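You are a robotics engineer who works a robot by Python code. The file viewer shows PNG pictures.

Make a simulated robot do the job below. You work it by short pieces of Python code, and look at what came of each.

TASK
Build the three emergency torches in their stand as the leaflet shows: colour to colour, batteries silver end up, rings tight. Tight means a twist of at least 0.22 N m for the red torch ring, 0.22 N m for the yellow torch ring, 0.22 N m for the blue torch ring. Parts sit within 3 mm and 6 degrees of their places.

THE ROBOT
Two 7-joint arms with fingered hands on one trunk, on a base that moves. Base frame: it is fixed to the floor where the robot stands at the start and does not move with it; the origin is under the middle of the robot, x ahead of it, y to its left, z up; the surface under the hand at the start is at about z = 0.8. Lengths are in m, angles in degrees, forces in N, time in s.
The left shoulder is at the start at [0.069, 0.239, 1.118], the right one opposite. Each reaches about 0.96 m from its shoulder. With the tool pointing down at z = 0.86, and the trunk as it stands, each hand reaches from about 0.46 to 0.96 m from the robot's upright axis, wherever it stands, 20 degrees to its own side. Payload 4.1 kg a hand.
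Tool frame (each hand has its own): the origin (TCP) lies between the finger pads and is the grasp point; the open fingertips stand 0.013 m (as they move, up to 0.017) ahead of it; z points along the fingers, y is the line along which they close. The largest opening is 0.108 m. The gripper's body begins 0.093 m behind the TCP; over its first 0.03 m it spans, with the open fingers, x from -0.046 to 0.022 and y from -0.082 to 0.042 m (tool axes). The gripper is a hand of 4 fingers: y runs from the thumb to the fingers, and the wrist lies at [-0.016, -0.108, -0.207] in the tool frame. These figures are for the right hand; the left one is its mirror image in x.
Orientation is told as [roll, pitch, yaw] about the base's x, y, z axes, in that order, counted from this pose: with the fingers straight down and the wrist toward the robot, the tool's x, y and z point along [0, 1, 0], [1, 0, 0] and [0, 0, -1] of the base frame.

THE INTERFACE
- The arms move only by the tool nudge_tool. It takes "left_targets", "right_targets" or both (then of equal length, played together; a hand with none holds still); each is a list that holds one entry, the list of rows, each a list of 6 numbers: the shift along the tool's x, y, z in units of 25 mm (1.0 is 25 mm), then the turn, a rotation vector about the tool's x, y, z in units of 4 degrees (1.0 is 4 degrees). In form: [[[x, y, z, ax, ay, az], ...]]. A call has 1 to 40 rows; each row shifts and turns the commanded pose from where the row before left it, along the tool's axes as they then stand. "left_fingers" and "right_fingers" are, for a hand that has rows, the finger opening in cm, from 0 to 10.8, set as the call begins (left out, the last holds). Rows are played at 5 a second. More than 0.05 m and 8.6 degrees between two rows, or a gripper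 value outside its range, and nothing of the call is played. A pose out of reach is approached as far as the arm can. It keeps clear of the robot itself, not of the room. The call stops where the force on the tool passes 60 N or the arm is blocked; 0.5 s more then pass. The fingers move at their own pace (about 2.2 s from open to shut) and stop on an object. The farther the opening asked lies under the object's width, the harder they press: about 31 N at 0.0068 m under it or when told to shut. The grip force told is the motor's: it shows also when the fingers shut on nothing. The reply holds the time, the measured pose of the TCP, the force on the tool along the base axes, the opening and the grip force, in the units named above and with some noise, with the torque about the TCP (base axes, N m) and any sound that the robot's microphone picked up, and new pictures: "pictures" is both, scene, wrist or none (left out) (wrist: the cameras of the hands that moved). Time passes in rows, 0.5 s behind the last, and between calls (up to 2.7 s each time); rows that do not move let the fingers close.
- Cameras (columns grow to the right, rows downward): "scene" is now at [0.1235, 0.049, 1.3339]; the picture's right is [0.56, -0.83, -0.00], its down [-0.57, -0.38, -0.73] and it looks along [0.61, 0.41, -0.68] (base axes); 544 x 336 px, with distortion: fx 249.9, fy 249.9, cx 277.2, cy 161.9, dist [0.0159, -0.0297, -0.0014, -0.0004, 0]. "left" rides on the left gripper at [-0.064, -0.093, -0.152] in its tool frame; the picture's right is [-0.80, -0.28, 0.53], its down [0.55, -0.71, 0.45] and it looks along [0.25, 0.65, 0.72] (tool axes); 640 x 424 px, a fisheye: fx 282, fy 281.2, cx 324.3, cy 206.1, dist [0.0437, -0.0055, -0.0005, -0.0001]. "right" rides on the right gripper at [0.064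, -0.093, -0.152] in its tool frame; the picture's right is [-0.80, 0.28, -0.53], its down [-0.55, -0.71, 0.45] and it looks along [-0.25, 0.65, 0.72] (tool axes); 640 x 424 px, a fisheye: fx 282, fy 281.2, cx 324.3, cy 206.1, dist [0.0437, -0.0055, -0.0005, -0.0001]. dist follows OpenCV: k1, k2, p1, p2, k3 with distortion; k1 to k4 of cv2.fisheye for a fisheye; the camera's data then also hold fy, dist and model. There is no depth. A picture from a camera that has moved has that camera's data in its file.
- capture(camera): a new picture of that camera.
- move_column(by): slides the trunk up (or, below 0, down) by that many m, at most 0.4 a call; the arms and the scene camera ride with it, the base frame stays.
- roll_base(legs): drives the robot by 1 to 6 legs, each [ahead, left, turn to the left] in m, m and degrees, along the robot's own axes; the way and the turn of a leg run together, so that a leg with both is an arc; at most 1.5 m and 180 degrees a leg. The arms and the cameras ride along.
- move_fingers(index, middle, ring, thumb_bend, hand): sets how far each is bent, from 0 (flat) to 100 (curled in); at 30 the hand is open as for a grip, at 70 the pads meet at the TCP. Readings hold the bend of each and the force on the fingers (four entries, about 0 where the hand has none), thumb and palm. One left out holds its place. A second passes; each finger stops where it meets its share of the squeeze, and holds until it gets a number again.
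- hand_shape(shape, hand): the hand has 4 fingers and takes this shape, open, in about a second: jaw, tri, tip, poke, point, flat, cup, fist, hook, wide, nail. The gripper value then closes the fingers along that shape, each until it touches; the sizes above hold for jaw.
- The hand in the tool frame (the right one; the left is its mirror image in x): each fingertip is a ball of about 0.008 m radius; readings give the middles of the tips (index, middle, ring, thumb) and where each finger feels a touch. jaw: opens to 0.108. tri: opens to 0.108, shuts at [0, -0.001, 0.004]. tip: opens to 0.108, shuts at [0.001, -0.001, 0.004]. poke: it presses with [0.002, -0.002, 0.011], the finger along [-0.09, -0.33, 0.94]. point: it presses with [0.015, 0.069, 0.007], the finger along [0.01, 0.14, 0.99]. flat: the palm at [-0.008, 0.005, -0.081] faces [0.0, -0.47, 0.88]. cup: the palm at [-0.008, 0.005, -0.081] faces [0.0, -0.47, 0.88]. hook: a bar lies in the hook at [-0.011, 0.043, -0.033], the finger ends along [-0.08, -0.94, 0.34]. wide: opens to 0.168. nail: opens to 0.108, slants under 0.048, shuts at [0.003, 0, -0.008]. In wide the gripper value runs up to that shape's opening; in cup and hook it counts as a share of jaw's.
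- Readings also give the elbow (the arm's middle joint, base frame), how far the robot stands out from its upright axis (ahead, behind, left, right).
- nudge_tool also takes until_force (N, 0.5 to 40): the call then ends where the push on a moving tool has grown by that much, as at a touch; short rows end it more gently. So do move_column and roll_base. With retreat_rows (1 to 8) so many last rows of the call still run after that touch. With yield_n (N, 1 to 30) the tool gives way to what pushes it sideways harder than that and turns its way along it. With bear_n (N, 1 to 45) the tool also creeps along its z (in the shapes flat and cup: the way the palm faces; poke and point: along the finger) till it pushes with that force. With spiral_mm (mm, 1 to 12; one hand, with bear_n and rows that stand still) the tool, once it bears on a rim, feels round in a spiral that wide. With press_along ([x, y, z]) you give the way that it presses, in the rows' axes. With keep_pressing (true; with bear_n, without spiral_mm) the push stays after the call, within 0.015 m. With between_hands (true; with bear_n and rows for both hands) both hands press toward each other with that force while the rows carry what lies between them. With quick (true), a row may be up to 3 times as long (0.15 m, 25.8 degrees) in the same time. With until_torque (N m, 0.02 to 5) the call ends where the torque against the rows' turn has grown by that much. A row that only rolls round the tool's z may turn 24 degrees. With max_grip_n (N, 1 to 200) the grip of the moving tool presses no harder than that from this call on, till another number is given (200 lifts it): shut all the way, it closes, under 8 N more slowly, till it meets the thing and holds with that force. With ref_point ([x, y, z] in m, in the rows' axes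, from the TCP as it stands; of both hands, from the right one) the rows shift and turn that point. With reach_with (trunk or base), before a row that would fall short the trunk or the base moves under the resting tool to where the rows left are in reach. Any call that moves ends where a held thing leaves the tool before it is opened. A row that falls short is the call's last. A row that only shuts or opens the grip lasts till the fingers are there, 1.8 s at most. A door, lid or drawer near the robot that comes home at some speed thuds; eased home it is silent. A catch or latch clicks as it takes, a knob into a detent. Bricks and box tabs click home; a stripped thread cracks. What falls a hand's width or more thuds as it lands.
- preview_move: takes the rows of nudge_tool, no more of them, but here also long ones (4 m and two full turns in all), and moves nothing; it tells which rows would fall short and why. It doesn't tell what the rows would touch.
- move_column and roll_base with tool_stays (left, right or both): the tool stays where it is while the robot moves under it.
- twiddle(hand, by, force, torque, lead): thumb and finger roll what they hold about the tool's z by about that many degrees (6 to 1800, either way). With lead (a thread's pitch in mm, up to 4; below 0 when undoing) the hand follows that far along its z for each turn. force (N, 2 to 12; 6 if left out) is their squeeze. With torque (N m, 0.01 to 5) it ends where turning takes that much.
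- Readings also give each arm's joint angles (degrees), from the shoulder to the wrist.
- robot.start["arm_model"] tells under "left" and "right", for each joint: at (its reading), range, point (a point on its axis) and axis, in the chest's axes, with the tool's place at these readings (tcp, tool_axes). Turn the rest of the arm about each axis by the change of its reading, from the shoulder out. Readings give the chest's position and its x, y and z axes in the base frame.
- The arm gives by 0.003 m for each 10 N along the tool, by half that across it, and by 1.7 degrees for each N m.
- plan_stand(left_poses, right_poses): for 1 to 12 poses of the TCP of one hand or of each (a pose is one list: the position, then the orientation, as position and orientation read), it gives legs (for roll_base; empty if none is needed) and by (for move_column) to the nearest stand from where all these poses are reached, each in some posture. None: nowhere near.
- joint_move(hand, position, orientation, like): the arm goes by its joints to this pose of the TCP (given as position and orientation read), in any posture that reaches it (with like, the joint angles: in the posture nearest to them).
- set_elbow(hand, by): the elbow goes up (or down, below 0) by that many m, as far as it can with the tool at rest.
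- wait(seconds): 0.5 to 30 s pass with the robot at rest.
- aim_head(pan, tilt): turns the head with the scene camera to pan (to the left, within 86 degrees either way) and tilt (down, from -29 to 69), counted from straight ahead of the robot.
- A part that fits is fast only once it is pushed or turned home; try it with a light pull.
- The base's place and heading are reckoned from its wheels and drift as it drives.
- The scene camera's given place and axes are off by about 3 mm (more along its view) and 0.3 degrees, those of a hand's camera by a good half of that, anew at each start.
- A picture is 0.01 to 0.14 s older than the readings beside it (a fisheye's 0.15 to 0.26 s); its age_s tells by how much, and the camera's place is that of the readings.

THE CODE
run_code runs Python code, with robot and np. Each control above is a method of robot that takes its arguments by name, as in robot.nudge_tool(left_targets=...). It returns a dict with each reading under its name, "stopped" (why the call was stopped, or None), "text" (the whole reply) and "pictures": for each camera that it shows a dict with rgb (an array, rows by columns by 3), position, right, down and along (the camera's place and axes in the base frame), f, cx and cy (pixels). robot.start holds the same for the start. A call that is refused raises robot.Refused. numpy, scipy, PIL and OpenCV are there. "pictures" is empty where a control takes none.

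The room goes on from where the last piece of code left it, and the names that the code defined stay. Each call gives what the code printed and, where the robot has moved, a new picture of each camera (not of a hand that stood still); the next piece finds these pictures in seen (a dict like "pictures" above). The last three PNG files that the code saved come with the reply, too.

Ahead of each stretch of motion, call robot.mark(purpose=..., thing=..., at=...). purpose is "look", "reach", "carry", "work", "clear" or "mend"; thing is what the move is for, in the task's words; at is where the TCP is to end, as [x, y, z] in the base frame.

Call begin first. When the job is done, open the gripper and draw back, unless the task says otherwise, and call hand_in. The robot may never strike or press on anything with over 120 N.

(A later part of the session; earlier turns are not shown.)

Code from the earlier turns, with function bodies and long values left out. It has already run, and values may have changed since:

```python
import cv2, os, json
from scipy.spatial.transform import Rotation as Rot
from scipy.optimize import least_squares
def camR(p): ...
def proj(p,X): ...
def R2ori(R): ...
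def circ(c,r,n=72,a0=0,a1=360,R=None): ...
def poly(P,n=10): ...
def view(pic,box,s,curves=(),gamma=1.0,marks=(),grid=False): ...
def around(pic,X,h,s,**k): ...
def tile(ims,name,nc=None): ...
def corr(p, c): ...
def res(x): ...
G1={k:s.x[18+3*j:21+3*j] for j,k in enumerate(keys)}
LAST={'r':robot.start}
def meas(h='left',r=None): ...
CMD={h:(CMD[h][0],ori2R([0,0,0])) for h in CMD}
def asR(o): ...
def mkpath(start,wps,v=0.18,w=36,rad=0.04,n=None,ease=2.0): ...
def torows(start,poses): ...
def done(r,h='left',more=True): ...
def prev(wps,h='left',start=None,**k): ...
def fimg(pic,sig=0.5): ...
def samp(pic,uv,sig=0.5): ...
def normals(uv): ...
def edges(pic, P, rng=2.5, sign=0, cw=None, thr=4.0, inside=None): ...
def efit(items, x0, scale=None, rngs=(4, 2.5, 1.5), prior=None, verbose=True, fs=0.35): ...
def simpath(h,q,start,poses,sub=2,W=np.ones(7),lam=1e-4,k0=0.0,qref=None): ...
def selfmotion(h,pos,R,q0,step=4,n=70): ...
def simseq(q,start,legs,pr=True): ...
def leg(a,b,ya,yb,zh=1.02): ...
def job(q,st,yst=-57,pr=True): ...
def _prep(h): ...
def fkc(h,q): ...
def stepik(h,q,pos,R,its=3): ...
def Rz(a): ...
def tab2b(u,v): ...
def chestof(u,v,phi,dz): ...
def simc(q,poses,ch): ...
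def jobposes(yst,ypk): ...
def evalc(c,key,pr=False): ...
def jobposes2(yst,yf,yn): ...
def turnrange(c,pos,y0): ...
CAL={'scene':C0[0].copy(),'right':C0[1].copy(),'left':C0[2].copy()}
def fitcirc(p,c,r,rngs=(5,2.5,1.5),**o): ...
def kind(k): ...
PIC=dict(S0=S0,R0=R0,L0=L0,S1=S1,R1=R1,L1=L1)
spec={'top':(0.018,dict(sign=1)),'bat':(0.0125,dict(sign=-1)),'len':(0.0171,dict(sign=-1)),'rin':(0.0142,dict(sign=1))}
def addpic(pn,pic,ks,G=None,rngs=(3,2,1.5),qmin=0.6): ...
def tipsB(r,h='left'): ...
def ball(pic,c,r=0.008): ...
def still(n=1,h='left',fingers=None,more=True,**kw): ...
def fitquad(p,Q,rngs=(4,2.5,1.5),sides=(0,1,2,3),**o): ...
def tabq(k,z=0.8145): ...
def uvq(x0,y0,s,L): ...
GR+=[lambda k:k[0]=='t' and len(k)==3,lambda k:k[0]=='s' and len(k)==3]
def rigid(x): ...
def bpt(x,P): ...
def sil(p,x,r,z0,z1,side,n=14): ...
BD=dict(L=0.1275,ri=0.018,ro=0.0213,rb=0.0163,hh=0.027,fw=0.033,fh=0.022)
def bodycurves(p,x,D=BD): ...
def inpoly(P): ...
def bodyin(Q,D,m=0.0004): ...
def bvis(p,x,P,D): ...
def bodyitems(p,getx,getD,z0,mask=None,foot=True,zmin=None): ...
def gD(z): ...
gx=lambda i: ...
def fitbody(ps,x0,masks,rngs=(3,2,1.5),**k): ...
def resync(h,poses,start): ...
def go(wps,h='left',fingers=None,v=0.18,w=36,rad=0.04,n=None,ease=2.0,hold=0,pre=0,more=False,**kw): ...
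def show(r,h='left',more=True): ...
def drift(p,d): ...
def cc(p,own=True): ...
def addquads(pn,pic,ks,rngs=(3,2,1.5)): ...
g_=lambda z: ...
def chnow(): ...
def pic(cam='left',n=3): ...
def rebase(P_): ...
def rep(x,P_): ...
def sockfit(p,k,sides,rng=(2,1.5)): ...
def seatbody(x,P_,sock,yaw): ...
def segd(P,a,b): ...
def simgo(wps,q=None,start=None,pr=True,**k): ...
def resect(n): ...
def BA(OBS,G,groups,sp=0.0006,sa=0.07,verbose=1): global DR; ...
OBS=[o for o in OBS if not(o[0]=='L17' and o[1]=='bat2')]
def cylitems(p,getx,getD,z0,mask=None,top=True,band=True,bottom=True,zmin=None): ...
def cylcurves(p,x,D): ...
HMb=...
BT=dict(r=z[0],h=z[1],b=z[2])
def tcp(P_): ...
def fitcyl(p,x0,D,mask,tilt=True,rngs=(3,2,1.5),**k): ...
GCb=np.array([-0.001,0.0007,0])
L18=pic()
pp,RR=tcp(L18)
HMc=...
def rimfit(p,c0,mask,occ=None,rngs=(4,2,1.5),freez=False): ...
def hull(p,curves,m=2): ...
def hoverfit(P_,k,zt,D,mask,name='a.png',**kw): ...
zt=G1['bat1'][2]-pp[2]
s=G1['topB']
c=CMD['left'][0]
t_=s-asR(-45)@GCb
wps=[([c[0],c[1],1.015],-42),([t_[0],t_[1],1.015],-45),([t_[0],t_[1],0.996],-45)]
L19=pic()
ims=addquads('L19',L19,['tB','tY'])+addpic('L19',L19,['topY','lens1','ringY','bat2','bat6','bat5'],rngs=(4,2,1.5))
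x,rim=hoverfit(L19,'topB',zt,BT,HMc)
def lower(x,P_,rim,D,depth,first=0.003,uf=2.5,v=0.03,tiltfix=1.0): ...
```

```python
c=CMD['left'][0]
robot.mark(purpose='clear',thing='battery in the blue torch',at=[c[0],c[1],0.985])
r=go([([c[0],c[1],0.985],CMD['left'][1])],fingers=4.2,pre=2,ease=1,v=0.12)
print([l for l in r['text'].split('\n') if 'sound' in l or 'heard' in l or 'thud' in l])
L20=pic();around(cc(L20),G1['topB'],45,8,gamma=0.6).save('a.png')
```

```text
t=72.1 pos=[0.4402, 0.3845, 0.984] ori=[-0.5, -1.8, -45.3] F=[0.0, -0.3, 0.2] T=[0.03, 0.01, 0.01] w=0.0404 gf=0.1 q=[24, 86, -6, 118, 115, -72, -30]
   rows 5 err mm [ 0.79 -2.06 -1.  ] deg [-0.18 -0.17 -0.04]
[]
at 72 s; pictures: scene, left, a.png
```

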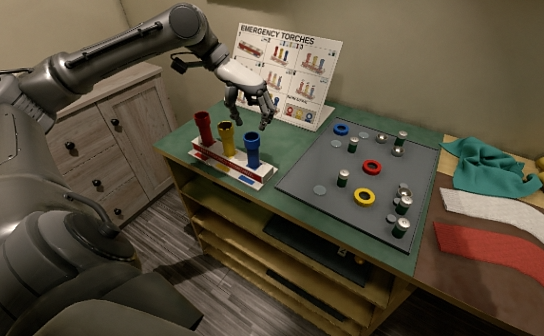

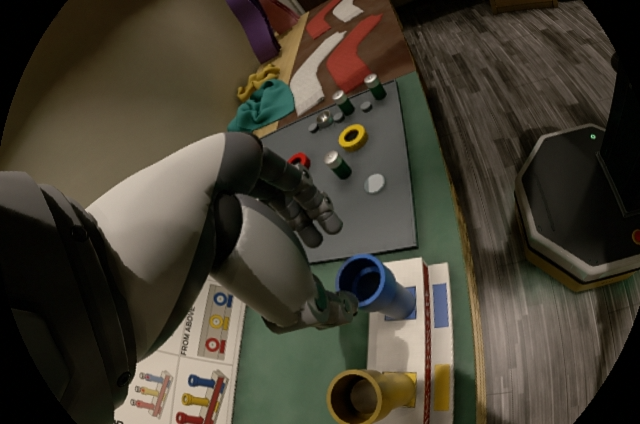

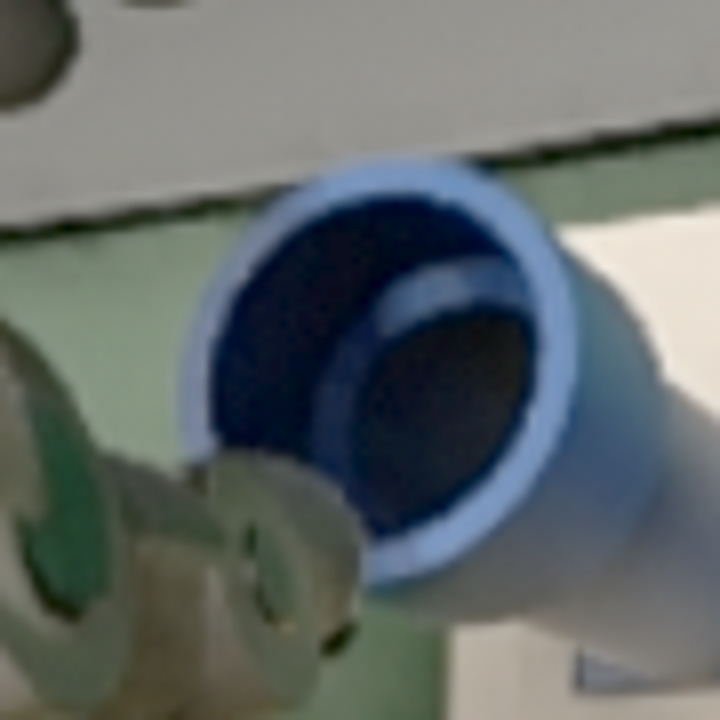

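```python
HBIG=inpoly([(0,0),(60,0),(250,115),(325,165),(352,226),(362,300),(355,335),(270,345),(130,424),(0,424)])
ALIVE={'topR','topY','topB','bat2','bat3','bat4','bat5','bat6','lens1','lens2','lens3','ringR','ringY','ringB','tR','tY','tB'}
NP=[20]
def register(P_,skip=(),extra=(),sp=0.0012,keep=True,occ=None):
    P_['own']=np.zeros(6);O=[]
    for rep_ in range(2):
        p=cc(P_);O=[]
        for k in sorted(ALIVE):
            if k in skip: continue
            if len(k)==2:
                Q=np.array([G1['%s%d'%(k,i)] for i in range(4)]);uv=proj(p,poly(Q,3))
            else:
                r0,o=spec[kind(k)];o=dict(o);uv=proj(p,circ(G1[k],r0+0.003,12))
            if not HBIG(uv).all() or uv[:,0].max()>630 or uv[:,1].max()>420 or uv[:,1].min()<3 or np.hypot(*(uv-[324,206]).T).max()>325: continue
            if occ is not None and not occ(uv).all(): continue
            if len(k)==2:
                Qf=fitquad(p,Q,rngs=(3,2,1.5) if rep_==0 else (1.5,),sign=1)
                if np.abs((Qf-Q)-(Qf-Q).mean(0)).max()<0.0012: O+=[('%s%d'%(k,i),proj(p,Qf[i])[0],0.45) for i in range(4)]
            else:
                if kind(k)=='rin': o=dict(cw={'Y':[.5,.5,-.6],'R':[1,-.4,-.4],'B':[-.5,.2,.8]}[k[-1]],sign=1)
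                c,r_,q_=fitcirc(p,G1[k],r0,rngs=(4,2,1.5) if rep_==0 else (1.5,),**o)
                if q_>0.75 and abs(r_-r0)<0.0012: O.append((k,proj(p,c)[0],0.45 if k[:3]=='bat' else 0.3))
        O+=[(k,uv,0.3) for k,uv in extra]
        if not O: return
        X=np.array([G1[o[0]] for o in O]);uv=np.array([o[1] for o in O]);sg=np.array([o[2] for o in O])[:,None]
        def f(d):
            e=((proj(corr(P_,CAL[P_['cam']]+d),X)-uv)/sg).ravel();e=np.sign(e)*np.sqrt(4*np.log1p(e*e/4))
            return np.r_[e,d[:3]/sp,d[3:]/np.radians(0.08)]
        s=least_squares(f,P_['own'],x_scale=1e-3);P_['own']=s.x
    print('   reg',(camR(P_).T@s.x[:3]*1e3).round(1),np.degrees(s.x[3:]).round(2),'rms %.2f'%np.sqrt(np.mean(s.fun[:-6]**2)),sorted({o[0][:2] if len(o[0])==3 else o[0] for o in O}))
    if keep:
        NP[0]+=1;n='L%d'%NP[0];PIC[n]=P_;P_['sp']=sp
        for k,u_,_ in O: OBS.append((n,k,u_,0,1))
def reach_bat(k,yaw,via=None):
    b=G1[k];c=CMD['left'][0];t_=b-asR(yaw)@GCb
    robot.mark(purpose='reach',thing='battery',at=[t_[0],t_[1],0.854])
    wps=(via or [])+[([t_[0],t_[1],0.945 if np.linalg.norm(b[:2]-c[:2])>0.3 else 0.97],yaw),([t_[0],t_[1],0.886],yaw)]
    e,Q,cl,_=simgo(wps+[([t_[0],t_[1],0.853],yaw)]);assert e<0.002 and cl>0.09
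    go(wps,v=0.22,hold=1,rad=0.04)
    P_=pic();register(P_,skip=[k])
    xb=fitcyl(cc(P_),np.r_[b,0,0,0],BT,HMb,tilt=False,rngs=(4,2,1.5));print('   battery',xb[:3],'map',b)
    view(cc(P_),(300,220,420,330),4,curves=cylcurves(cc(P_),xb,BT),gamma=0.7).save('b.png')
    assert np.linalg.norm(xb[:2]-b[:2])<0.003
    return P_,xb
def grip_bat(k,P_,xb,yaw):
    rebase(P_);t_=xb[:3]-asR(yaw)@GCb;zg=G1[k][2]-0.003
    go([([t_[0],t_[1],0.872],yaw),([t_[0],t_[1],zg],yaw)],v=0.08,rad=0.006)
    r=still(2,fingers=0,max_grip_n=9);assert 0.014<r['left_grip_width']<0.022
    ALIVE.discard(k);return 0.003
def carry(k,yaw,zh,thing,zend,via=None):
    s=G1[k];t_=s-asR(yaw)@GCb;c=CMD['left'][0]
    robot.mark(purpose='carry',thing=thing,at=[t_[0],t_[1],zend])
    d=np.linalg.norm(c[:2]-t_[:2]);y0=R2ori(CMD['left'][1])[2]
    wps=[([c[0],c[1],zh-0.03 if d>0.3 else zh+0.015],y0)]+(via or [])+[([t_[0],t_[1],zh+0.019],yaw),([t_[0],t_[1],zh],yaw)]
    if d>0.3:
        u=(c[:2]-G1['topB'][:2]);u/=np.linalg.norm(u);m=G1['topB'][:2]*0+t_[:2]+(c[:2]-t_[:2])*0.6
        wps.insert(1,([m[0],m[1],zh+0.019],y0*0.6+yaw*0.4))
    e,Q,cl,_=simgo(wps,rad=0.04);assert e<0.002 and cl>0.09
    go(wps,rad=0.04,v=0.2,hold=1,more=True)
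    return pic()
def hover_bat(P_,k,zt):
    register(P_,skip=[k],keep=False,occ=inpoly([(330,240),(400,240),(420,320),(330,320)]))
    p=cc(P_);pp,RR=tcp(P_);x0=np.r_[pp+RR@np.array([-0.0015,0.0005,-zt]),0,0,0]
    c=rimfit(p,G1[k],HMc,hull(p,cylcurves(p,x0,BT),3))
    register(P_,skip=[k],extra=[(k,proj(p,c)[0])],occ=inpoly([(330,240),(400,240),(420,320),(330,320)]))
    return hoverfit(P_,k,zt,BT,HMc)
P_,xb=reach_bat('bat2',-30)
zt=grip_bat('bat2',P_,xb,-30)
PH=carry('topY',-40,0.996,'battery into the yellow torch',0.958)
x,rim=hover_bat(PH,'topY',zt)
```

```text
sim q [ 45.  54. -43. 120.  64. -67.  15.] err 0.0000 margins [ 92.  61. 104.  20.  50.  41. 144.] q2max 86 elbow zmin 0.98 arm axis to torch 0.098
t=75.1 pos=[0.6134, 0.207, 0.8878] ori=[-0.1, 0.0, -30.1] F=[0.1, 0.1, 0.0] T=[-0.04, 0.03, -0.01] w=0.0406 gf=0.0 q=[47, 55, -41, 121, 67, -70, 16]
   rows 11 err mm [ 2.48 -0.13  1.8 ] deg [-0.09  0.05 -0.1 ]
   reg [-0.5 -0.4 -0.3] [-0.01 -0.02 -0.03] rms 0.18 ['bat5', 'bat6', 'lens1', 'ringY']
   fit n=100 med=0.14 in=0.91
   battery [0.6112 0.2058 0.8568] map [0.611  0.2059 0.8568]
t=76.5 pos=[0.6108, 0.2052, 0.8551] ori=[-0.1, -0.1, -30.1] F=[-0.3, -0.2, 0.7] T=[0.05, -0.02, -0.01] w=0.0406 gf=0.1 q=[44, 54, -42, 120, 63, -68, 15]
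   rows 5 err mm [-0.29 -1.78  1.35] deg [-0.14 -0.04 -0.1 ]
t=78.0 pos=[0.6107, 0.2052, 0.8551] ori=[-0.1, 0.0, -30.1] F=[-1.1, 0.8, -0.6] T=[0.0, 0.01, 0.03] w=0.0177 gf=6.0 q=[44, 54, -42, 120, 63, -68, 15]
   ff [2.6, 2.7, 0.1, 0.0, 5.8, 0.1] tips [[-0.0091, 0.0171, 0.0048], [0.0097, 0.0166, 0.0047], [0.0267, -0.0083, -0.0631], [0.0017, -0.019, 0.0034]] touch [[-0.0069, 0.0107, 0.0051], [0.0076, 0.0105, 0.0052], None, [0.0007, -0.0127, 0.0032]]
   extra {'left_mean force': [0.0, -0.02, 0.27]}
   sim q [ 16.  93.  -1. 107. 121. -74. -39.] err 0.0000 margins [ 82.  53. 105.  21.  42.  40. 133.] q2max 94 elbow zmin 0.99 arm axis to torch 0.102
t=82.3 pos=[0.4072, 0.4673, 0.9931] ori=[0.1, 0.0, -39.7] F=[-0.5, -1.3, -0.7] T=[0.0, 0.01, 0.01] w=0.0161 gf=9.2 q=[15, 93, 1, 108, 120, -73, -38]
   ff [4.1, 4.3, 0.0, 0.0, 8.0, 0.1] tips [[-0.0088, 0.0167, 0.0048], [0.0097, 0.0166, 0.0047], [0.027, -0.004, -0.0709], [0.0017, -0.019, 0.0034]] touch [[-0.0058, 0.0116, 0.0049], [0.0067, 0.0109, 0.0045], None, [0.0003, -0.0131, 0.003]]
   rows 15 err mm [ 0.78 -2.77 -2.9 ] deg [ 0.08 -0.06  0.3 ]
   reg [-0.3  0.8  0.5] [ 0.04 -0.02 -0.08] rms 0.51 ['bat5', 'bat6', 'lens1', 'ringY', 'tB', 'tR', 'tY', 'topB']
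   fit n=87 med=0.10 in=0.99
   reg [-0.2  0.9  0.6] [ 0.03 -0.03 -0.07] rms 0.52 ['bat5', 'bat6', 'lens1', 'ringY', 'tB', 'tR', 'tY', 'topB', 'topY']
   fit n=71 med=0.18 in=0.85
   fit n=97 med=0.11 in=0.98
   tcp [0.4056 0.4668 0.9946] top in tool [-0.0004 -0.0001 -0.003 ] tilt [0.51 1.37] bottom [0.4042 0.467  0.9505] rim [0.4062 0.4688 0.9437] map [0.4063 0.4689 0.9437] shift mm [2.   1.73]
at 82 s; pictures: scene, left, b.png, a.png
```

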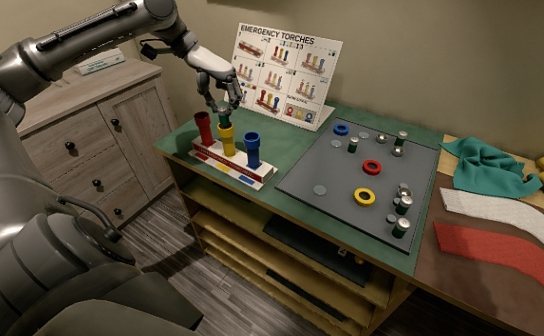

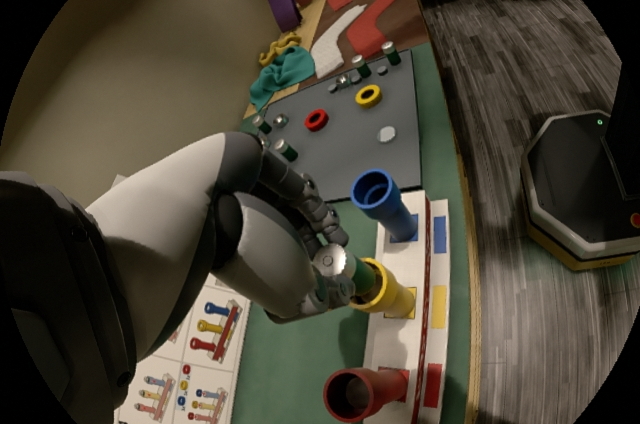

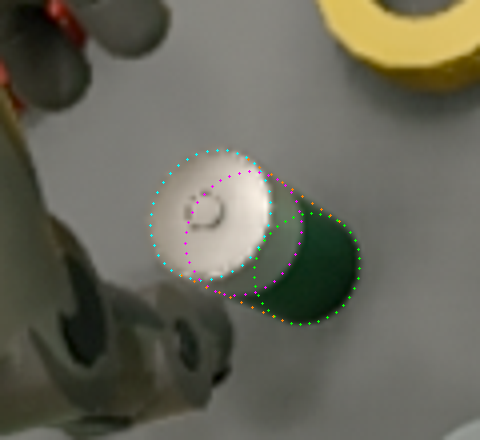

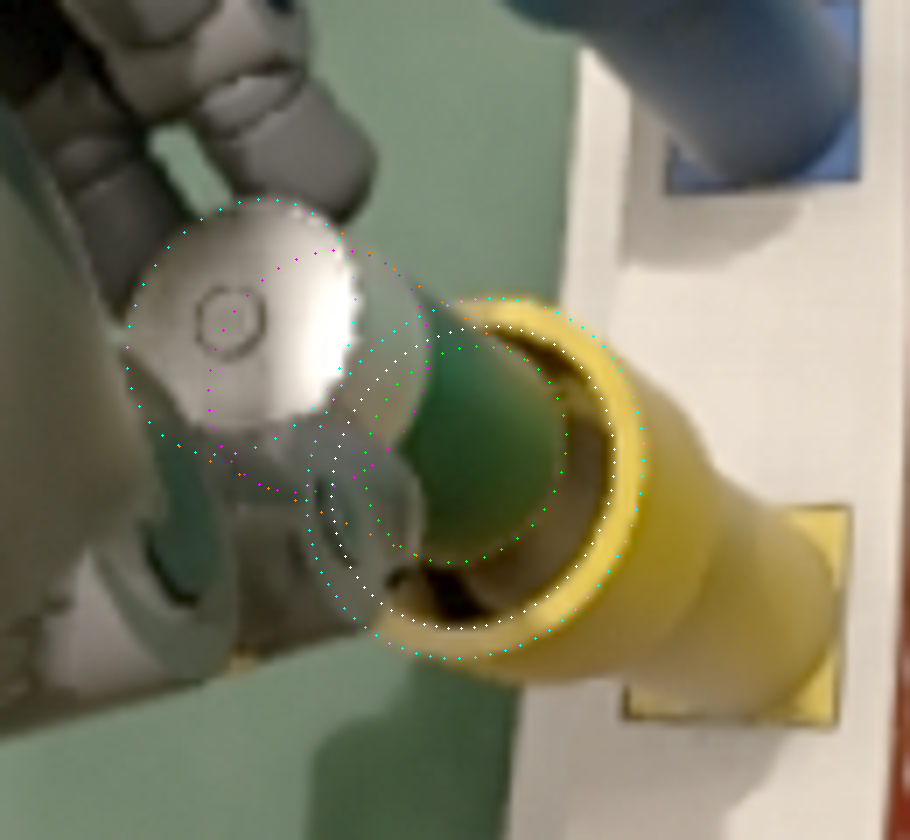

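```python
def release(thing,k,fingers=4.2,z=0.985,name='c.png',pre=2):
    c=CMD['left'][0];robot.mark(purpose='clear',thing=thing,at=[c[0],c[1],z])
    r=go([([c[0],c[1],z],CMD['left'][1])],fingers=fingers,pre=pre,ease=1,v=0.12)
    P_=pic();around(cc(P_),G1[k],42,5,gamma=0.6).save(name);return P_
r=lower(x,PH,rim,BT,0.0285);assert not r['stopped']
P_=release('battery in the yellow torch','topY')
rgb=P_['rgb'];u,v=proj(cc(P_),G1['topY'])[0];assert rgb[int(v)-6:int(v)+6,int(u)-6:int(u)+6].min(2).mean()<110
P_,xb=reach_bat('bat3',-15)
zt=grip_bat('bat3',P_,xb,-15)
PH=carry('topR',-35,0.997,'battery into the red torch',0.958)
x,rim=hover_bat(PH,'topR',zt)
```

```text
t=84.4 pos=[0.4061, 0.4702, 0.9604] ori=[0.5, -1.2, -39.7] F=[0.5, -0.2, -1.0] T=[-0.01, 0.04, 0.02] w=0.0173 gf=9.2 q=[10, 90, 2, 108, 118, -70, -40]
   rows 8 err mm [-0.49  1.27  1.19] deg [ 0.06  0.16 -0.05]
   depth reached mm 27.3
t=87.0 pos=[0.4065, 0.47, 0.9855] ori=[0.6, -1.2, -39.7] F=[0.2, -0.4, 0.7] T=[0.01, 0.0, 0.01] w=0.0404 gf=0.1 q=[12, 92, 2, 108, 120, -72, -40]
   rows 5 err mm [-0.09  1.07  0.5 ] deg [ 0.14  0.09 -0.04]
   sim q [ 56.  44. -45.  89.  62. -65.  12.] err 0.0000 margins [ 81.  56. 102.  33.  46.  43. 134.] q2max 91 elbow zmin 1.00 arm axis to torch 0.073
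Traceback (most recent call last):
  File "code52", line 9, in <module>
    P_,xb=reach_bat('bat3',-15)
          ~~~~~~~~~^^^^^^^^^^^^
  File "code51", line 39, in reach_bat
    e,Q,cl,_=simgo(wps+[([t_[0],t_[1],0.853],yaw)]);assert e<0.002 and cl>0.09
                                                           ^^^^^^^^^^^^^^^^^^^
AssertionError
at 87 s; pictures: scene, left, c.png
```

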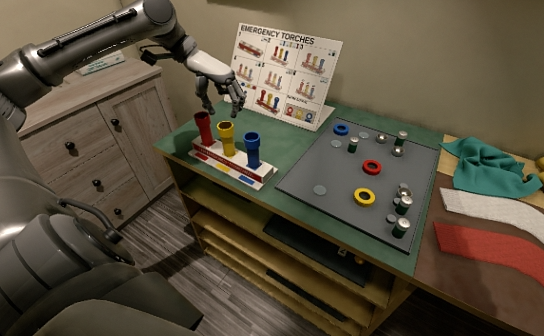

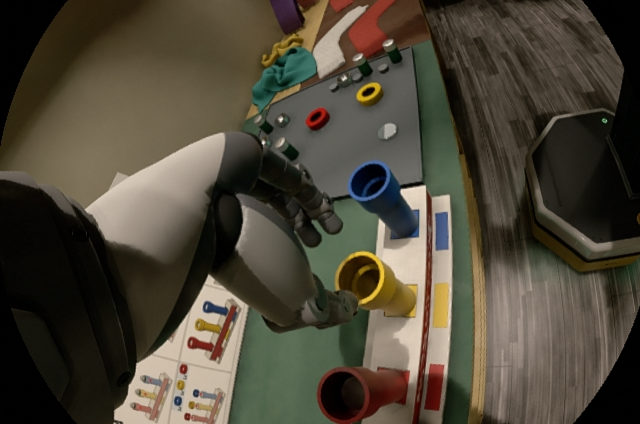

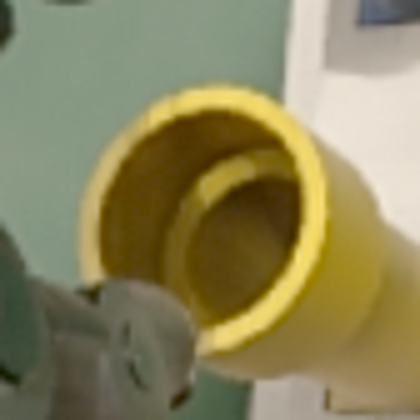

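```python
_ch=chnow
def trial(dz,plan,pr=True):
    global chnow
    c_,R_=_ch();chnow=lambda:(c_+[0,0,dz],R_)
    q=np.array(LAST['r']['left_joint angles']);st=(CMD['left'][0]+[0,0,dz],CMD['left'][1]);out=[]
    try:
        for k,zg,y,s,ys in plan:
            a=st[0];bb=G1[k];ss=G1[s]
            e,Q,cl,st=simgo([([a[0],a[1],max(a[2],0.985)],st[1]),([bb[0],bb[1],0.95],y),([bb[0],bb[1],zg],y),([bb[0],bb[1],0.97],y),([ss[0],ss[1],1.01],ys),([ss[0],ss[1],0.957],ys)],q=q,start=st,v=0.24,pr=False);q=Q[-1]
            out.append('%s cl%.0f q2 %.0f q4 %.0f-%.0f%s'%(k,cl*1e3,Q[:,1].max(),Q[:,3].min(),Q[:,3].max(),' ERR' if e>0.002 else ''))
    finally: chnow=_ch
    print(dz,' | '.join(out))
for yf in (-15,5,20):
  for dz in (0,0.05,0.08):
    trial(dz,[('bat3',.854,yf,'sR',-35),('bat6',.854,-30,'sB',-45),('bat5',.854,-25,'sY',-40),('bat4',.854,yf,'sR',-35),('ref3',.822,yf,'sB',-45),('ref2',.822,yf,'sY',-40),('ref1',.822,-25,'sR',-35),('lens1',.815,-35,'sB',-45),('lens2',.815,yf,'sY',-40),('lens3',.815,yf,'sR',-35),('ringB',.822,yf,'sB',-20),('ringR',.822,yf,'sR',-20),('ringY',.822,-30,'sY',-20)])
```

```text
0 bat3 cl98 q2 96 q4 90-111 | bat6 cl107 q2 98 q4 94-136 | bat5 cl102 q2 98 q4 107-129 | bat4 cl143 q2 99 q4 44-109 | ref3 cl128 q2 99 q4 55-119 | ref2 cl115 q2 97 q4 67-118 | ref1 cl94 q2 100 q4 94-123 | lens1 cl121 q2 100 q4 94-130 | lens2 cl79 q2 99 q4 87-118 | lens3 cl112 q2 100 q4 56-107 | ringB cl91 q2 101 q4 61-129 | ringR cl81 q2 109 q4 99-128 | ringY cl110 q2 110 q4 100-130
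0.05 bat3 cl111 q2 94 q4 88-111 | bat6 cl127 q2 95 q4 95-136 | bat5 cl120 q2 96 q4 108-129 | bat4 cl163 q2 96 q4 41-110 | ref3 cl154 q2 95 q4 51-119 | ref2 cl139 q2 94 q4 64-119 | ref1 cl113 q2 98 q4 95-123 | lens1 cl126 q2 97 q4 95-130 | lens2 cl93 q2 97 q4 84-119 | lens3 cl137 q2 98 q4 52-108 | ringB cl113 q2 98 q4 58-129 | ringR cl98 q2 106 q4 97-129 | ringY cl125 q2 106 q4 101-130
0.08 bat3 cl118 q2 92 q4 86-111 | bat6 cl140 q2 93 q4 95-135 | bat5 cl133 q2 94 q4 108-129 | bat4 cl174 q2 95 q4 36-110 | ref3 cl172 q2 93 q4 48-119 | ref2 cl155 q2 93 q4 61-119 | ref1 cl125 q2 96 q4 95-123 | lens1 cl129 q2 95 q4 95-129 | lens2 cl101 q2 95 q4 82-119 | lens3 cl155 q2 96 q4 49-109 | ringB cl127 q2 96 q4 55-129 | ringR cl109 q2 103 q4 95-129 | ringY cl134 q2 104 q4 101-130
0 bat3 cl97 q2 97 q4 94-114 | bat6 cl107 q2 99 q4 94-136 | bat5 cl102 q2 98 q4 107-129 | bat4 cl139 q2 99 q4 53-111 | ref3 cl118 q2 99 q4 62-119 | ref2 cl114 q2 98 q4 71-119 | ref1 cl95 q2 101 q4 94-123 | lens1 cl122 q2 101 q4 94-130 | lens2 cl75 q2 101 q4 92-118 | lens3 cl106 q2 102 q4 64-109 | ringB cl89 q2 103 q4 70-129 | ringR cl88 q2 110 q4 100-129 | ringY cl112 q2 110 q4 100-130
0.05 bat3 cl110 q2 95 q4 92-114 | bat6 cl127 q2 96 q4 95-136 | bat5 cl120 q2 97 q4 108-129 | bat4 cl159 q2 97 q4 50-112 | ref3 cl142 q2 96 q4 58-119 | ref2 cl137 q2 96 q4 67-119 | ref1 cl114 q2 99 q4 94-123 | lens1 cl127 q2 99 q4 94-130 | lens2 cl88 q2 98 q4 88-119 | lens3 cl129 q2 100 q4 61-110 | ringB cl109 q2 100 q4 67-130 | ringR cl105 q2 107 q4 99-130 | ringY cl127 q2 107 q4 101-130
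0.08 bat3 cl117 q2 94 q4 90-114 | bat6 cl140 q2 94 q4 95-135 | bat5 cl133 q2 95 q4 108-129 | bat4 cl171 q2 95 q4 47-112 | ref3 cl158 q2 94 q4 55-119 | ref2 cl153 q2 95 q4 65-120 | ref1 cl126 q2 98 q4 94-123 | lens1 cl130 q2 97 q4 95-129 | lens2 cl96 q2 97 q4 86-119 | lens3 cl144 q2 98 q4 58-110 | ringB cl122 q2 98 q4 64-130 | ringR cl116 q2 105 q4 97-130 | ringY cl137 q2 105 q4 101-130
0 bat3 cl94 q2 97 q4 94-116 | bat6 cl107 q2 99 q4 94-136 | bat5 cl102 q2 99 q4 107-129 | bat4 cl138 q2 99 q4 52-112 | ref3 cl123 q2 99 q4 63-119 | ref2 cl125 q2 99 q4 72-120 | ref1 cl96 q2 101 q4 94-123 | lens1 cl122 q2 101 q4 94-130 | lens2 cl86 q2 101 q4 94-119 | lens3 cl109 q2 102 q4 66-110 | ringB cl94 q2 103 q4 73-129 | ringR cl92 q2 110 q4 100-130 | ringY cl113 q2 110 q4 100-130
0.05 bat3 cl110 q2 96 q4 93-116 | bat6 cl127 q2 97 q4 95-136 | bat5 cl120 q2 97 q4 108-129 | bat4 cl156 q2 97 q4 48-113 | ref3 cl146 q2 97 q4 59-119 | ref2 cl147 q2 97 q4 68-120 | ref1 cl114 q2 100 q4 94-123 | lens1 cl127 q2 99 q4 94-130 | lens2 cl99 q2 99 q4 91-119 | lens3 cl131 q2 100 q4 62-111 | ringB cl113 q2 101 q4 70-130 | ringR cl110 q2 107 q4 99-131 | ringY cl128 q2 107 q4 101-130
0.08 bat3 cl121 q2 95 q4 91-116 | bat6 cl141 q2 95 q4 95-135 | bat5 cl133 q2 96 q4 108-129 | bat4 cl167 q2 96 q4 45-113 | ref3 cl163 q2 95 q4 56-119 | ref2 cl162 q2 96 q4 66-120 | ref1 cl127 q2 98 q4 94-123 | lens1 cl130 q2 97 q4 95-129 | lens2 cl107 q2 97 q4 88-120 | lens3 cl146 q2 99 q4 59-111 | ringB cl125 q2 99 q4 67-130 | ringR cl121 q2 106 q4 97-131 | ringY cl138 q2 106 q4 101-130
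at 87 s; pictures: none, as the robot has not moved
```

```python
def trial(dz,plan,pr=True):
    global chnow
    c_,R_=_ch();chnow=lambda:(c_+[0,0,dz],R_)
    q=np.array(LAST['r']['left_joint angles']);st=(CMD['left'][0]+[0,0,dz],CMD['left'][1]);out=[]
    try:
        for k,zg,y,s,ys in plan:
            a=st[0];bb=G1[k];ss=G1[s]
            e,Q,cl,st=simgo([([a[0],a[1],max(a[2],0.985)],st[1]),([bb[0],bb[1],0.95],y),([bb[0],bb[1],zg],y)],q=q,start=st,v=0.24,pr=False);q=Q[-1]
            e2,Q2,cl2,st=simgo([([bb[0],bb[1],0.97],y),([ss[0],ss[1],1.01],ys),([ss[0],ss[1],0.957],ys)],q=q,start=st,v=0.24,pr=False);q=Q2[-1];Q=np.vstack([Q,Q2])
            out.append('%s cl%.0f q2 %.0f q4 %.0f-%.0f%s'%(k,min(cl,cl2)*1e3,Q[:,1].max(),Q[:,3].min(),Q[:,3].max(),' ERR' if max(e,e2)>0.002 else ''))
    finally: chnow=_ch
    print(dz,' | '.join(out))
for yf in (0,20):
  for dz in (0.08,0.12):
    trial(dz,[('bat3',.854,yf,'sR',-35),('bat6',.854,-30,'sB',-45),('bat5',.854,-25,'sY',-40),('bat4',.854,yf,'sR',-35),('ref3',.822,yf,'sB',-45),('ref2',.822,yf,'sY',-40),('ref1',.822,-25,'sR',-35),('lens1',.815,-35,'sB',-45),('lens2',.815,yf,'sY',-40),('lens3',.815,yf,'sR',-35),('ringB',.822,yf,'sB',-20),('ringR',.822,yf,'sR',-20),('ringY',.822,-30,'sY',-20)])
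```

```text
0.08 bat3 cl101 q2 93 q4 88-113 | bat6 cl140 q2 94 q4 95-135 | bat5 cl131 q2 95 q4 108-129 | bat4 cl170 q2 95 q4 40-111 | ref3 cl155 q2 94 q4 50-119 | ref2 cl150 q2 94 q4 62-120 | ref1 cl122 q2 97 q4 95-123 | lens1 cl100 q2 96 q4 95-129 | lens2 cl81 q2 97 q4 83-119 | lens3 cl133 q2 98 q4 51-109 | ringB cl107 q2 98 q4 60-129 | ringR cl107 q2 105 q4 95-130 | ringY cl121 q2 105 q4 101-130
0.12 bat3 cl115 q2 91 q4 84-114 | bat6 cl161 q2 91 q4 94-134 | bat5 cl150 q2 92 q4 107-128 | bat4 cl187 q2 92 q4 30-110 | ref3 cl183 q2 90 q4 42-119 | ref2 cl175 q2 92 q4 56-119 | ref1 cl140 q2 94 q4 94-122 | lens1 cl103 q2 93 q4 94-128 | lens2 cl93 q2 94 q4 79-119 | lens3 cl160 q2 95 q4 44-109 | ringB cl125 q2 96 q4 54-128 | ringR cl123 q2 102 q4 91-129 | ringY cl133 q2 102 q4 101-129
0.08 bat3 cl106 q2 94 q4 89-116 | bat6 cl141 q2 95 q4 95-135 | bat5 cl131 q2 96 q4 108-129 | bat4 cl167 q2 96 q4 41-113 | ref3 cl160 q2 94 q4 51-119 | ref2 cl160 q2 95 q4 61-120 | ref1 cl122 q2 98 q4 94-123 | lens1 cl100 q2 97 q4 95-129 | lens2 cl83 q2 97 q4 85-120 | lens3 cl135 q2 99 q4 54-111 | ringB cl105 q2 99 q4 64-130 | ringR cl117 q2 106 q4 95-131 | ringY cl121 q2 105 q4 101-130
0.12 bat3 cl121 q2 92 q4 85-116 | bat6 cl161 q2 93 q4 94-134 | bat5 cl149 q2 94 q4 107-128 | bat4 cl184 q2 93 q4 32-112 | ref3 cl184 q2 92 q4 44-119 | ref2 cl178 q2 93 q4 56-120 | ref1 cl140 q2 96 q4 94-122 | lens1 cl104 q2 95 q4 94-128 | lens2 cl95 q2 95 q4 81-119 | lens3 cl160 q2 96 q4 47-110 | ringB cl124 q2 97 q4 58-129 | ringR cl133 q2 103 q4 90-130 | ringY cl133 q2 103 q4 101-129
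at 87 s; pictures: none, as the robot has not moved
```

```python
robot.mark(purpose='reach',thing='battery',at=[G1['bat3'][0],G1['bat3'][1],0.854])
r=done(robot.move_column(by=0.11),more=False);print(r['chest position'])
for h in CMD: CMD[h]=(CMD[h][0]+[0,0,0.11],CMD[h][1])
print(CMD['left'][0])
P_,xb=reach_bat('bat3',0)
zt=grip_bat('bat3',P_,xb,0)
PH=carry('topR',-35,0.997,'battery into the red torch',0.958)
x,rim=hover_bat(PH,'topR',zt)
```

```text
t=89.0 pos=[0.4061, 0.4713, 1.0949] ori=[0.5, -1.2, -39.7] F=[1.2, -0.6, -0.8] T=[0.02, -0.04, 0.0] w=0.0404 gf=0.0 q=[12, 92, 2, 108, 120, -72, -40]
[0.0995, -0.1548, 1.2264]
[0.4066 0.4689 1.095 ]
   sim q [ 47.  38. -49.  85.  43. -59.  30.] err 0.0000 margins [ 80.  55.  98.  30.  45.  44. 134.] q2max 92 elbow zmin 1.04 arm axis to torch 0.109
t=92.6 pos=[0.743, 0.2906, 0.8882] ori=[0.0, 0.2, -0.2] F=[1.5, 0.3, -0.3] T=[-0.01, 0.0, 0.02] w=0.0404 gf=0.1 q=[48, 39, -46, 88, 44, -63, 29]
   rows 14 err mm [0.02 1.46 2.2 ] deg [ 0.   0.2 -0.2]
   reg [ 0.4 -0.2  0. ] [0.01 0.   0.02] rms 0.29 ['bat4', 'ringR']
   fit n=114 med=0.16 in=0.89
   battery [0.7439 0.2881 0.8568] map [0.7437 0.2881 0.8568]
t=93.9 pos=[0.7445, 0.2897, 0.8536] ori=[-0.1, 0.2, -0.2] F=[0.4, 0.3, 0.3] T=[0.0, 0.05, -0.01] w=0.0404 gf=0.0 q=[47, 37, -47, 85, 42, -60, 28]
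   rows 5 err mm [ 1.3   0.61 -0.16] deg [-0.1  0.2 -0.2]
t=95.6 pos=[0.7445, 0.2893, 0.8533] ori=[0.0, 0.1, -0.2] F=[0.7, 0.4, 1.3] T=[0.01, 0.02, -0.01] w=0.0191 gf=6.8 q=[47, 37, -47, 85, 42, -60, 28]
   ff [4.3, 1.1, 0.0, 0.0, 5.0, 0.0] tips [[-0.0099, 0.0176, 0.0047], [0.0103, 0.0137, 0.0038], [0.0268, -0.008, -0.063], [0.0005, -0.0192, 0.0028]] touch [[-0.0076, 0.0123, 0.0053], [0.0067, 0.0092, 0.0047], None, [-0.0009, -0.0131, 0.0033]]
   extra {'left_mean force': [0.22, -0.11, 0.5]}
   sim q [  7.  88.  -3.  95. 117. -70. -53.] err 0.0000 margins [ 73.  58. 100.  35.  46.  44. 119.] q2max 89 elbow zmin 1.04 arm axis to torch 0.112
t=100.2 pos=[0.3752, 0.5561, 0.9947] ori=[-0.1, -0.1, -34.9] F=[-0.3, -0.5, -0.7] T=[-0.01, -0.02, -0.03] w=0.0181 gf=8.9 q=[7, 88, -3, 95, 117, -70, -52]
   ff [6.4, 1.9, 0.1, 0.0, 7.6, 0.0] tips [[-0.0106, 0.0162, 0.0052], [0.0097, 0.0126, 0.004], [0.0264, -0.0039, -0.0706], [0.0005, -0.0192, 0.0028]] touch [[-0.007, 0.0116, 0.0042], [0.0057, 0.0084, 0.0036], None, [0.0002, -0.0135, 0.0029]]
   rows 18 err mm [ 0.84  1.66 -2.3 ] deg [-0.14 -0.02  0.1 ]
   reg [-1.2 -0.8 -0.1] [ 0.06 -0.04 -0.06] rms 0.56 ['bat4', 'bat5', 'bat6', 'lens1', 'lens2', 'lens3', 'ringY', 'tB', 'tR', 'tY', 'topB', 'topY']
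   fit n=102 med=0.09 in=0.98
   reg [-1.3 -0.8 -0.1] [ 0.05 -0.04 -0.06] rms 0.56 ['bat4', 'bat5', 'bat6', 'lens1', 'lens2', 'lens3', 'ringY', 'tB', 'tR', 'tY', 'topB', 'topR', 'topY']
   fit n=74 med=0.20 in=0.88
   fit n=102 med=0.09 in=0.98
   tcp [0.3741 0.5553 0.9954] top in tool [-0.0033 -0.0005 -0.003 ] tilt [ 1.14 -0.33] bottom [0.372  0.5538 0.9514] rim [0.3744 0.5531 0.9437] map [0.3744 0.5532 0.9437] shift mm [ 2.36 -0.63]
at 100 s; pictures: scene, right, left, b.png, a.png
```

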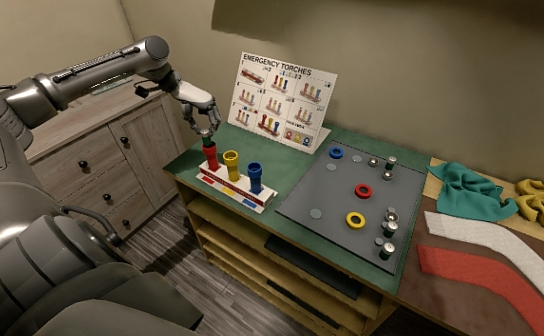

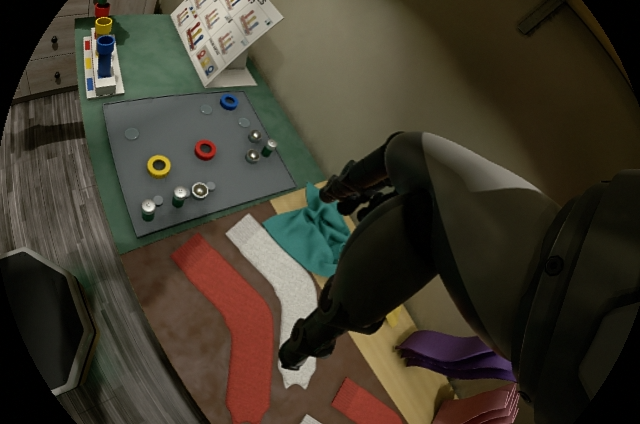

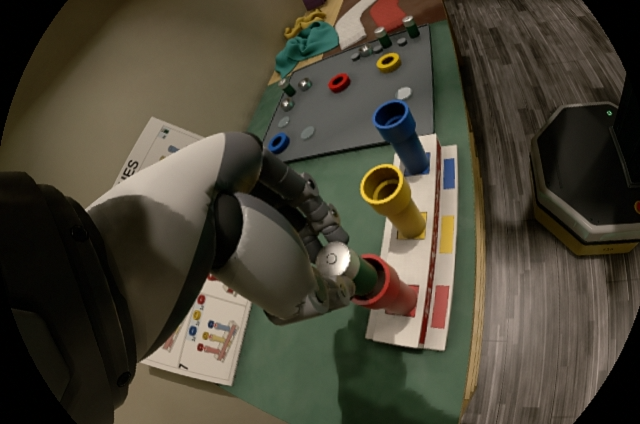

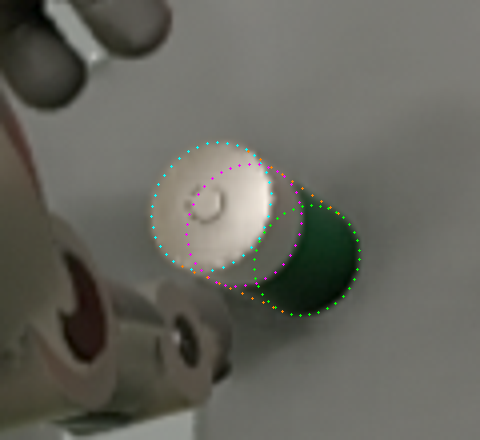

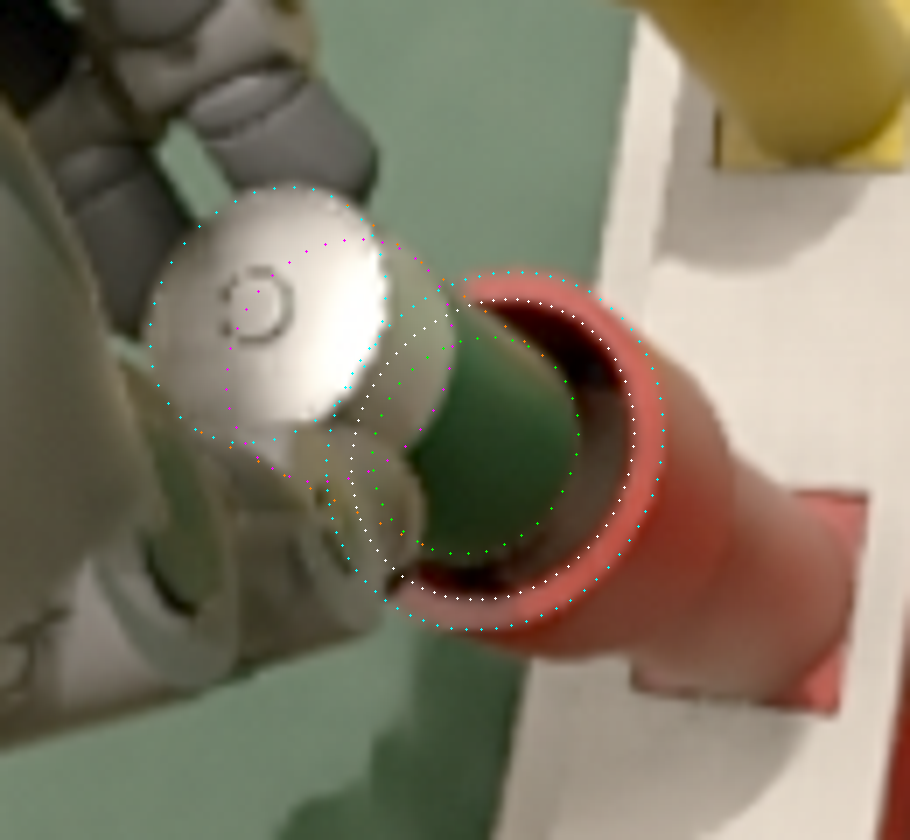

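```python
GCb=np.array([-0.0002,0.0003,0])
r=lower(x,PH,rim,BT,0.0285);assert not r['stopped']
P_=release('battery in the red torch','topR')
rgb=P_['rgb'];u,v=proj(cc(P_),G1['topR'])[0];assert rgb[int(v)-6:int(v)+6,int(u)-6:int(u)+6].min(2).mean()<110
P_,xb=reach_bat('bat6',-30)
zt=grip_bat('bat6',P_,xb,-30)
PH=carry('topB',-45,0.997,'second battery into the blue torch',0.958)
x,rim=hover_bat(PH,'topB',zt)
```

```text
t=102.2 pos=[0.3777, 0.5532, 0.9586] ori=[-1.0, -0.6, -34.9] F=[-0.4, 0.4, 0.2] T=[0.0, 0.03, 0.02] w=0.0181 gf=8.9 q=[8, 84, -5, 94, 114, -69, -54]
   rows 8 err mm [ 1.04 -2.32 -0.54] deg [ 0.13 -0.21  0.01]
   depth reached mm 29.0
t=104.6 pos=[0.3764, 0.554, 0.9848] ori=[-1.1, -0.5, -35.0] F=[1.1, 1.1, 0.7] T=[0.01, -0.01, 0.04] w=0.0427 gf=0.1 q=[8, 86, -5, 94, 117, -70, -53]
   rows 5 err mm [-0.26 -1.52 -0.2 ] deg [ 0.1  -0.07 -0.09]
   sim q [ 40.  31. -59. 119.  33. -71.  31.] err 0.0000 margins [ 74.  54.  88.  10.  47.  35. 120.] q2max 87 elbow zmin 0.98 arm axis to torch 0.153
t=109.1 pos=[0.6051, 0.0191, 0.8847] ori=[0.3, 0.1, -30.1] F=[-0.3, -0.3, -0.6] T=[-0.01, 0.03, 0.02] w=0.0427 gf=0.1 q=[42, 31, -57, 121, 36, -75, 31]
   rows 18 err mm [ 1.9  -0.98 -1.3 ] deg [ 0.31 -0.06 -0.1 ]
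   reg [ 0.4 -0.2  0.2] [-0.01  0.   -0.  ] rms 0.07 ['ringY']
   fit n=97 med=0.14 in=0.98
   battery [0.6033 0.02   0.8568] map [0.6034 0.0198 0.8568]
t=110.2 pos=[0.6051, 0.0217, 0.8547] ori=[0.2, -0.3, -29.7] F=[-1.2, 0.5, 0.2] T=[-0.02, -0.03, 0.0] w=0.0427 gf=0.1 q=[39, 31, -58, 119, 32, -72, 30]
   rows 4 err mm [2.   1.39 0.93] deg [ 0.02 -0.36  0.3 ]
t=111.9 pos=[0.6052, 0.0218, 0.8551] ori=[0.2, -0.4, -29.6] F=[-0.2, 0.4, 1.1] T=[0.0, 0.0, 0.0] w=0.0195 gf=7.0 q=[39, 31, -58, 119, 32, -72, 30]
   ff [2.1, 2.6, 0.0, 0.1, 4.8, 0.1] tips [[-0.0094, 0.0173, 0.0036], [0.01, 0.0144, 0.0031], [0.0271, -0.007, -0.063], [0.0007, -0.0189, 0.003]] touch [[-0.0071, 0.0119, 0.0044], [0.0046, 0.0111, 0.0038], None, [-0.0006, -0.0133, 0.0037]]
   extra {'left_mean force': [0.11, -0.07, 0.28]}
   sim q [ 16.  81. -10. 120. 105. -67. -32.] err 0.0000 margins [ 82.  54.  89.   8.  59.  33. 138.] q2max 81 elbow zmin 0.98 arm axis to torch 0.152
t=116.6 pos=[0.4374, 0.3849, 0.9954] ori=[-0.3, 0.0, -44.8] F=[0.3, 0.2, -0.2] T=[0.0, -0.02, 0.0] w=0.0165 gf=9.0 q=[16, 80, -9, 120, 104, -67, -31]
   ff [4.3, 4.3, 0.0, 0.0, 7.9, 0.0] tips [[-0.0094, 0.0161, 0.004], [0.0096, 0.0124, 0.004], [0.0267, -0.0044, -0.0711], [0.0007, -0.0189, 0.003]] touch [[-0.0076, 0.0113, 0.0043], [0.0059, 0.0087, 0.0036], None, [0.0001, -0.0135, 0.0027]]
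   rows 17 err mm [-0.77 -0.5  -1.6 ] deg [-0.21  0.21  0.2 ]
   reg [ 0.1  1.5 -0. ] [ 0.03  0.02 -0.01] rms 0.38 ['bat5', 'lens1', 'ringY', 'tB', 'tY']
   fit n=92 med=0.10 in=0.97
   reg [-0.   1.3 -0.2] [ 0.04  0.05 -0.04] rms 0.45 ['bat5', 'lens1', 'ringY', 'tB', 'tY', 'topB']
   fit n=74 med=0.20 in=0.92
   fit n=92 med=0.10 in=0.97
   tcp [0.4375 0.3851 0.9951] top in tool [-0.0036 -0.0011 -0.003 ] tilt [ 0.51 -0.16] bottom [0.4342 0.3838 0.9511] rim [0.4384 0.3852 0.9437] map [0.4382 0.385  0.9437] shift mm [4.17 1.46]
at 117 s; pictures: scene, left, c.png, b.png, a.png
```

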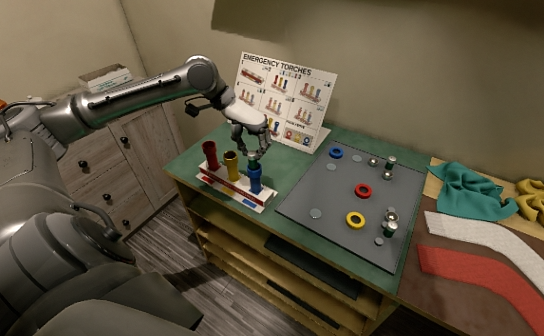

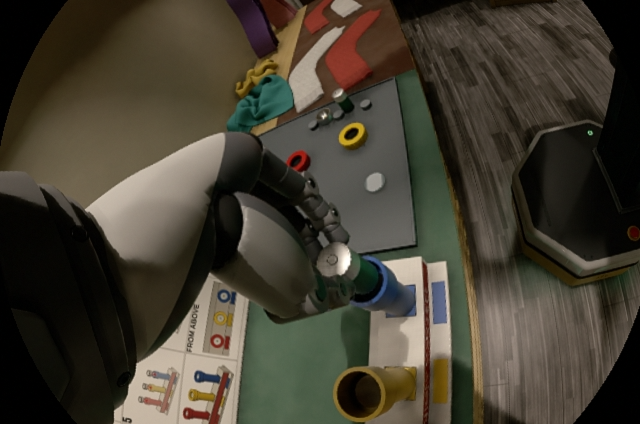

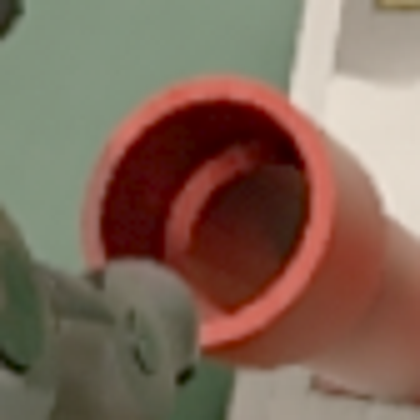

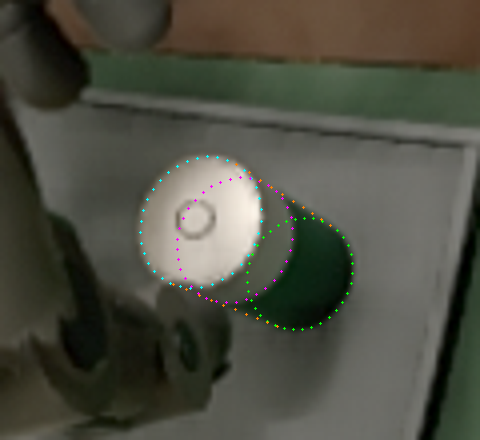

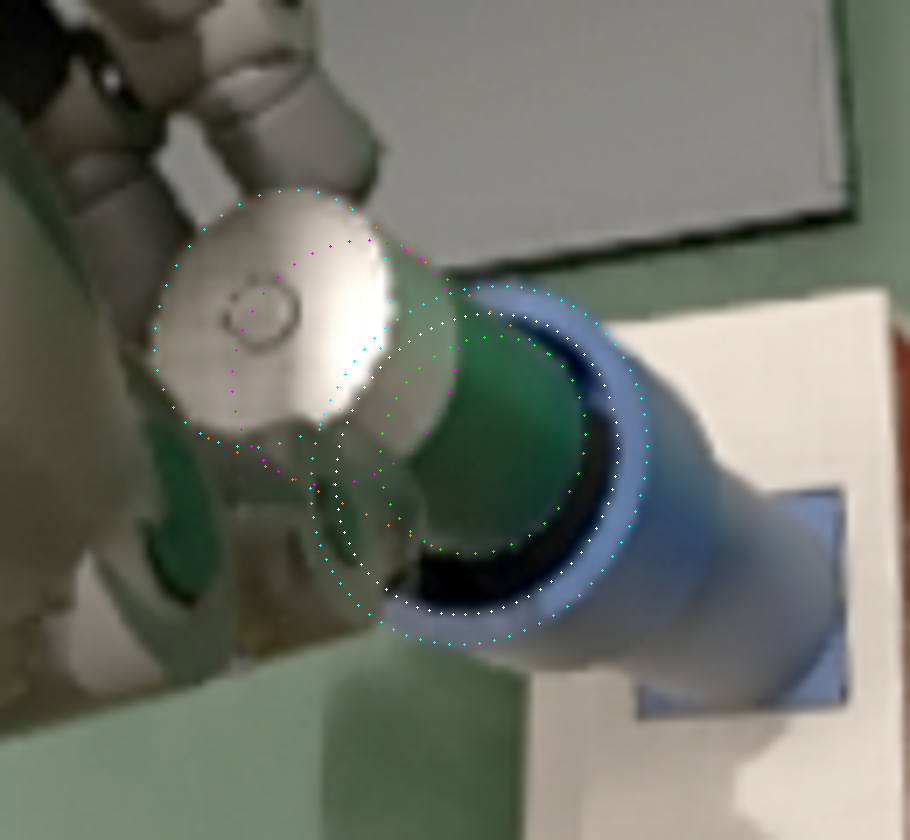

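```python
r=lower(x,PH,rim,BT,0.0285);assert not r['stopped']
PB2=release('second battery in the blue torch','topB')
around(cc(PB2),G1['topB'],42,9,gamma=0.6,curves=[circ(G1['topB']-[0,0,0.023],0.0126,24)]).save('c.png')
```

```text
t=118.8 pos=[0.4423, 0.3874, 0.9605] ori=[-0.4, -0.5, -44.8] F=[-0.6, 0.1, -0.1] T=[0.01, 0.01, 0.03] w=0.0169 gf=8.9 q=[15, 77, -12, 118, 101, -66, -34]
   rows 8 err mm [0.55 0.4  1.32] deg [-0.03 -0.39 -0.  ]
   depth reached mm 27.2
t=121.4 pos=[0.4423, 0.3866, 0.9864] ori=[-0.4, -0.5, -44.8] F=[-0.6, -0.5, -0.3] T=[0.02, -0.01, -0.02] w=0.0407 gf=0.1 q=[16, 79, -10, 118, 103, -67, -32]
   rows 5 err mm [ 0.55 -0.4   1.4 ] deg [-0.03 -0.39 -0.  ]
at 121 s; pictures: scene, left, c.png
```

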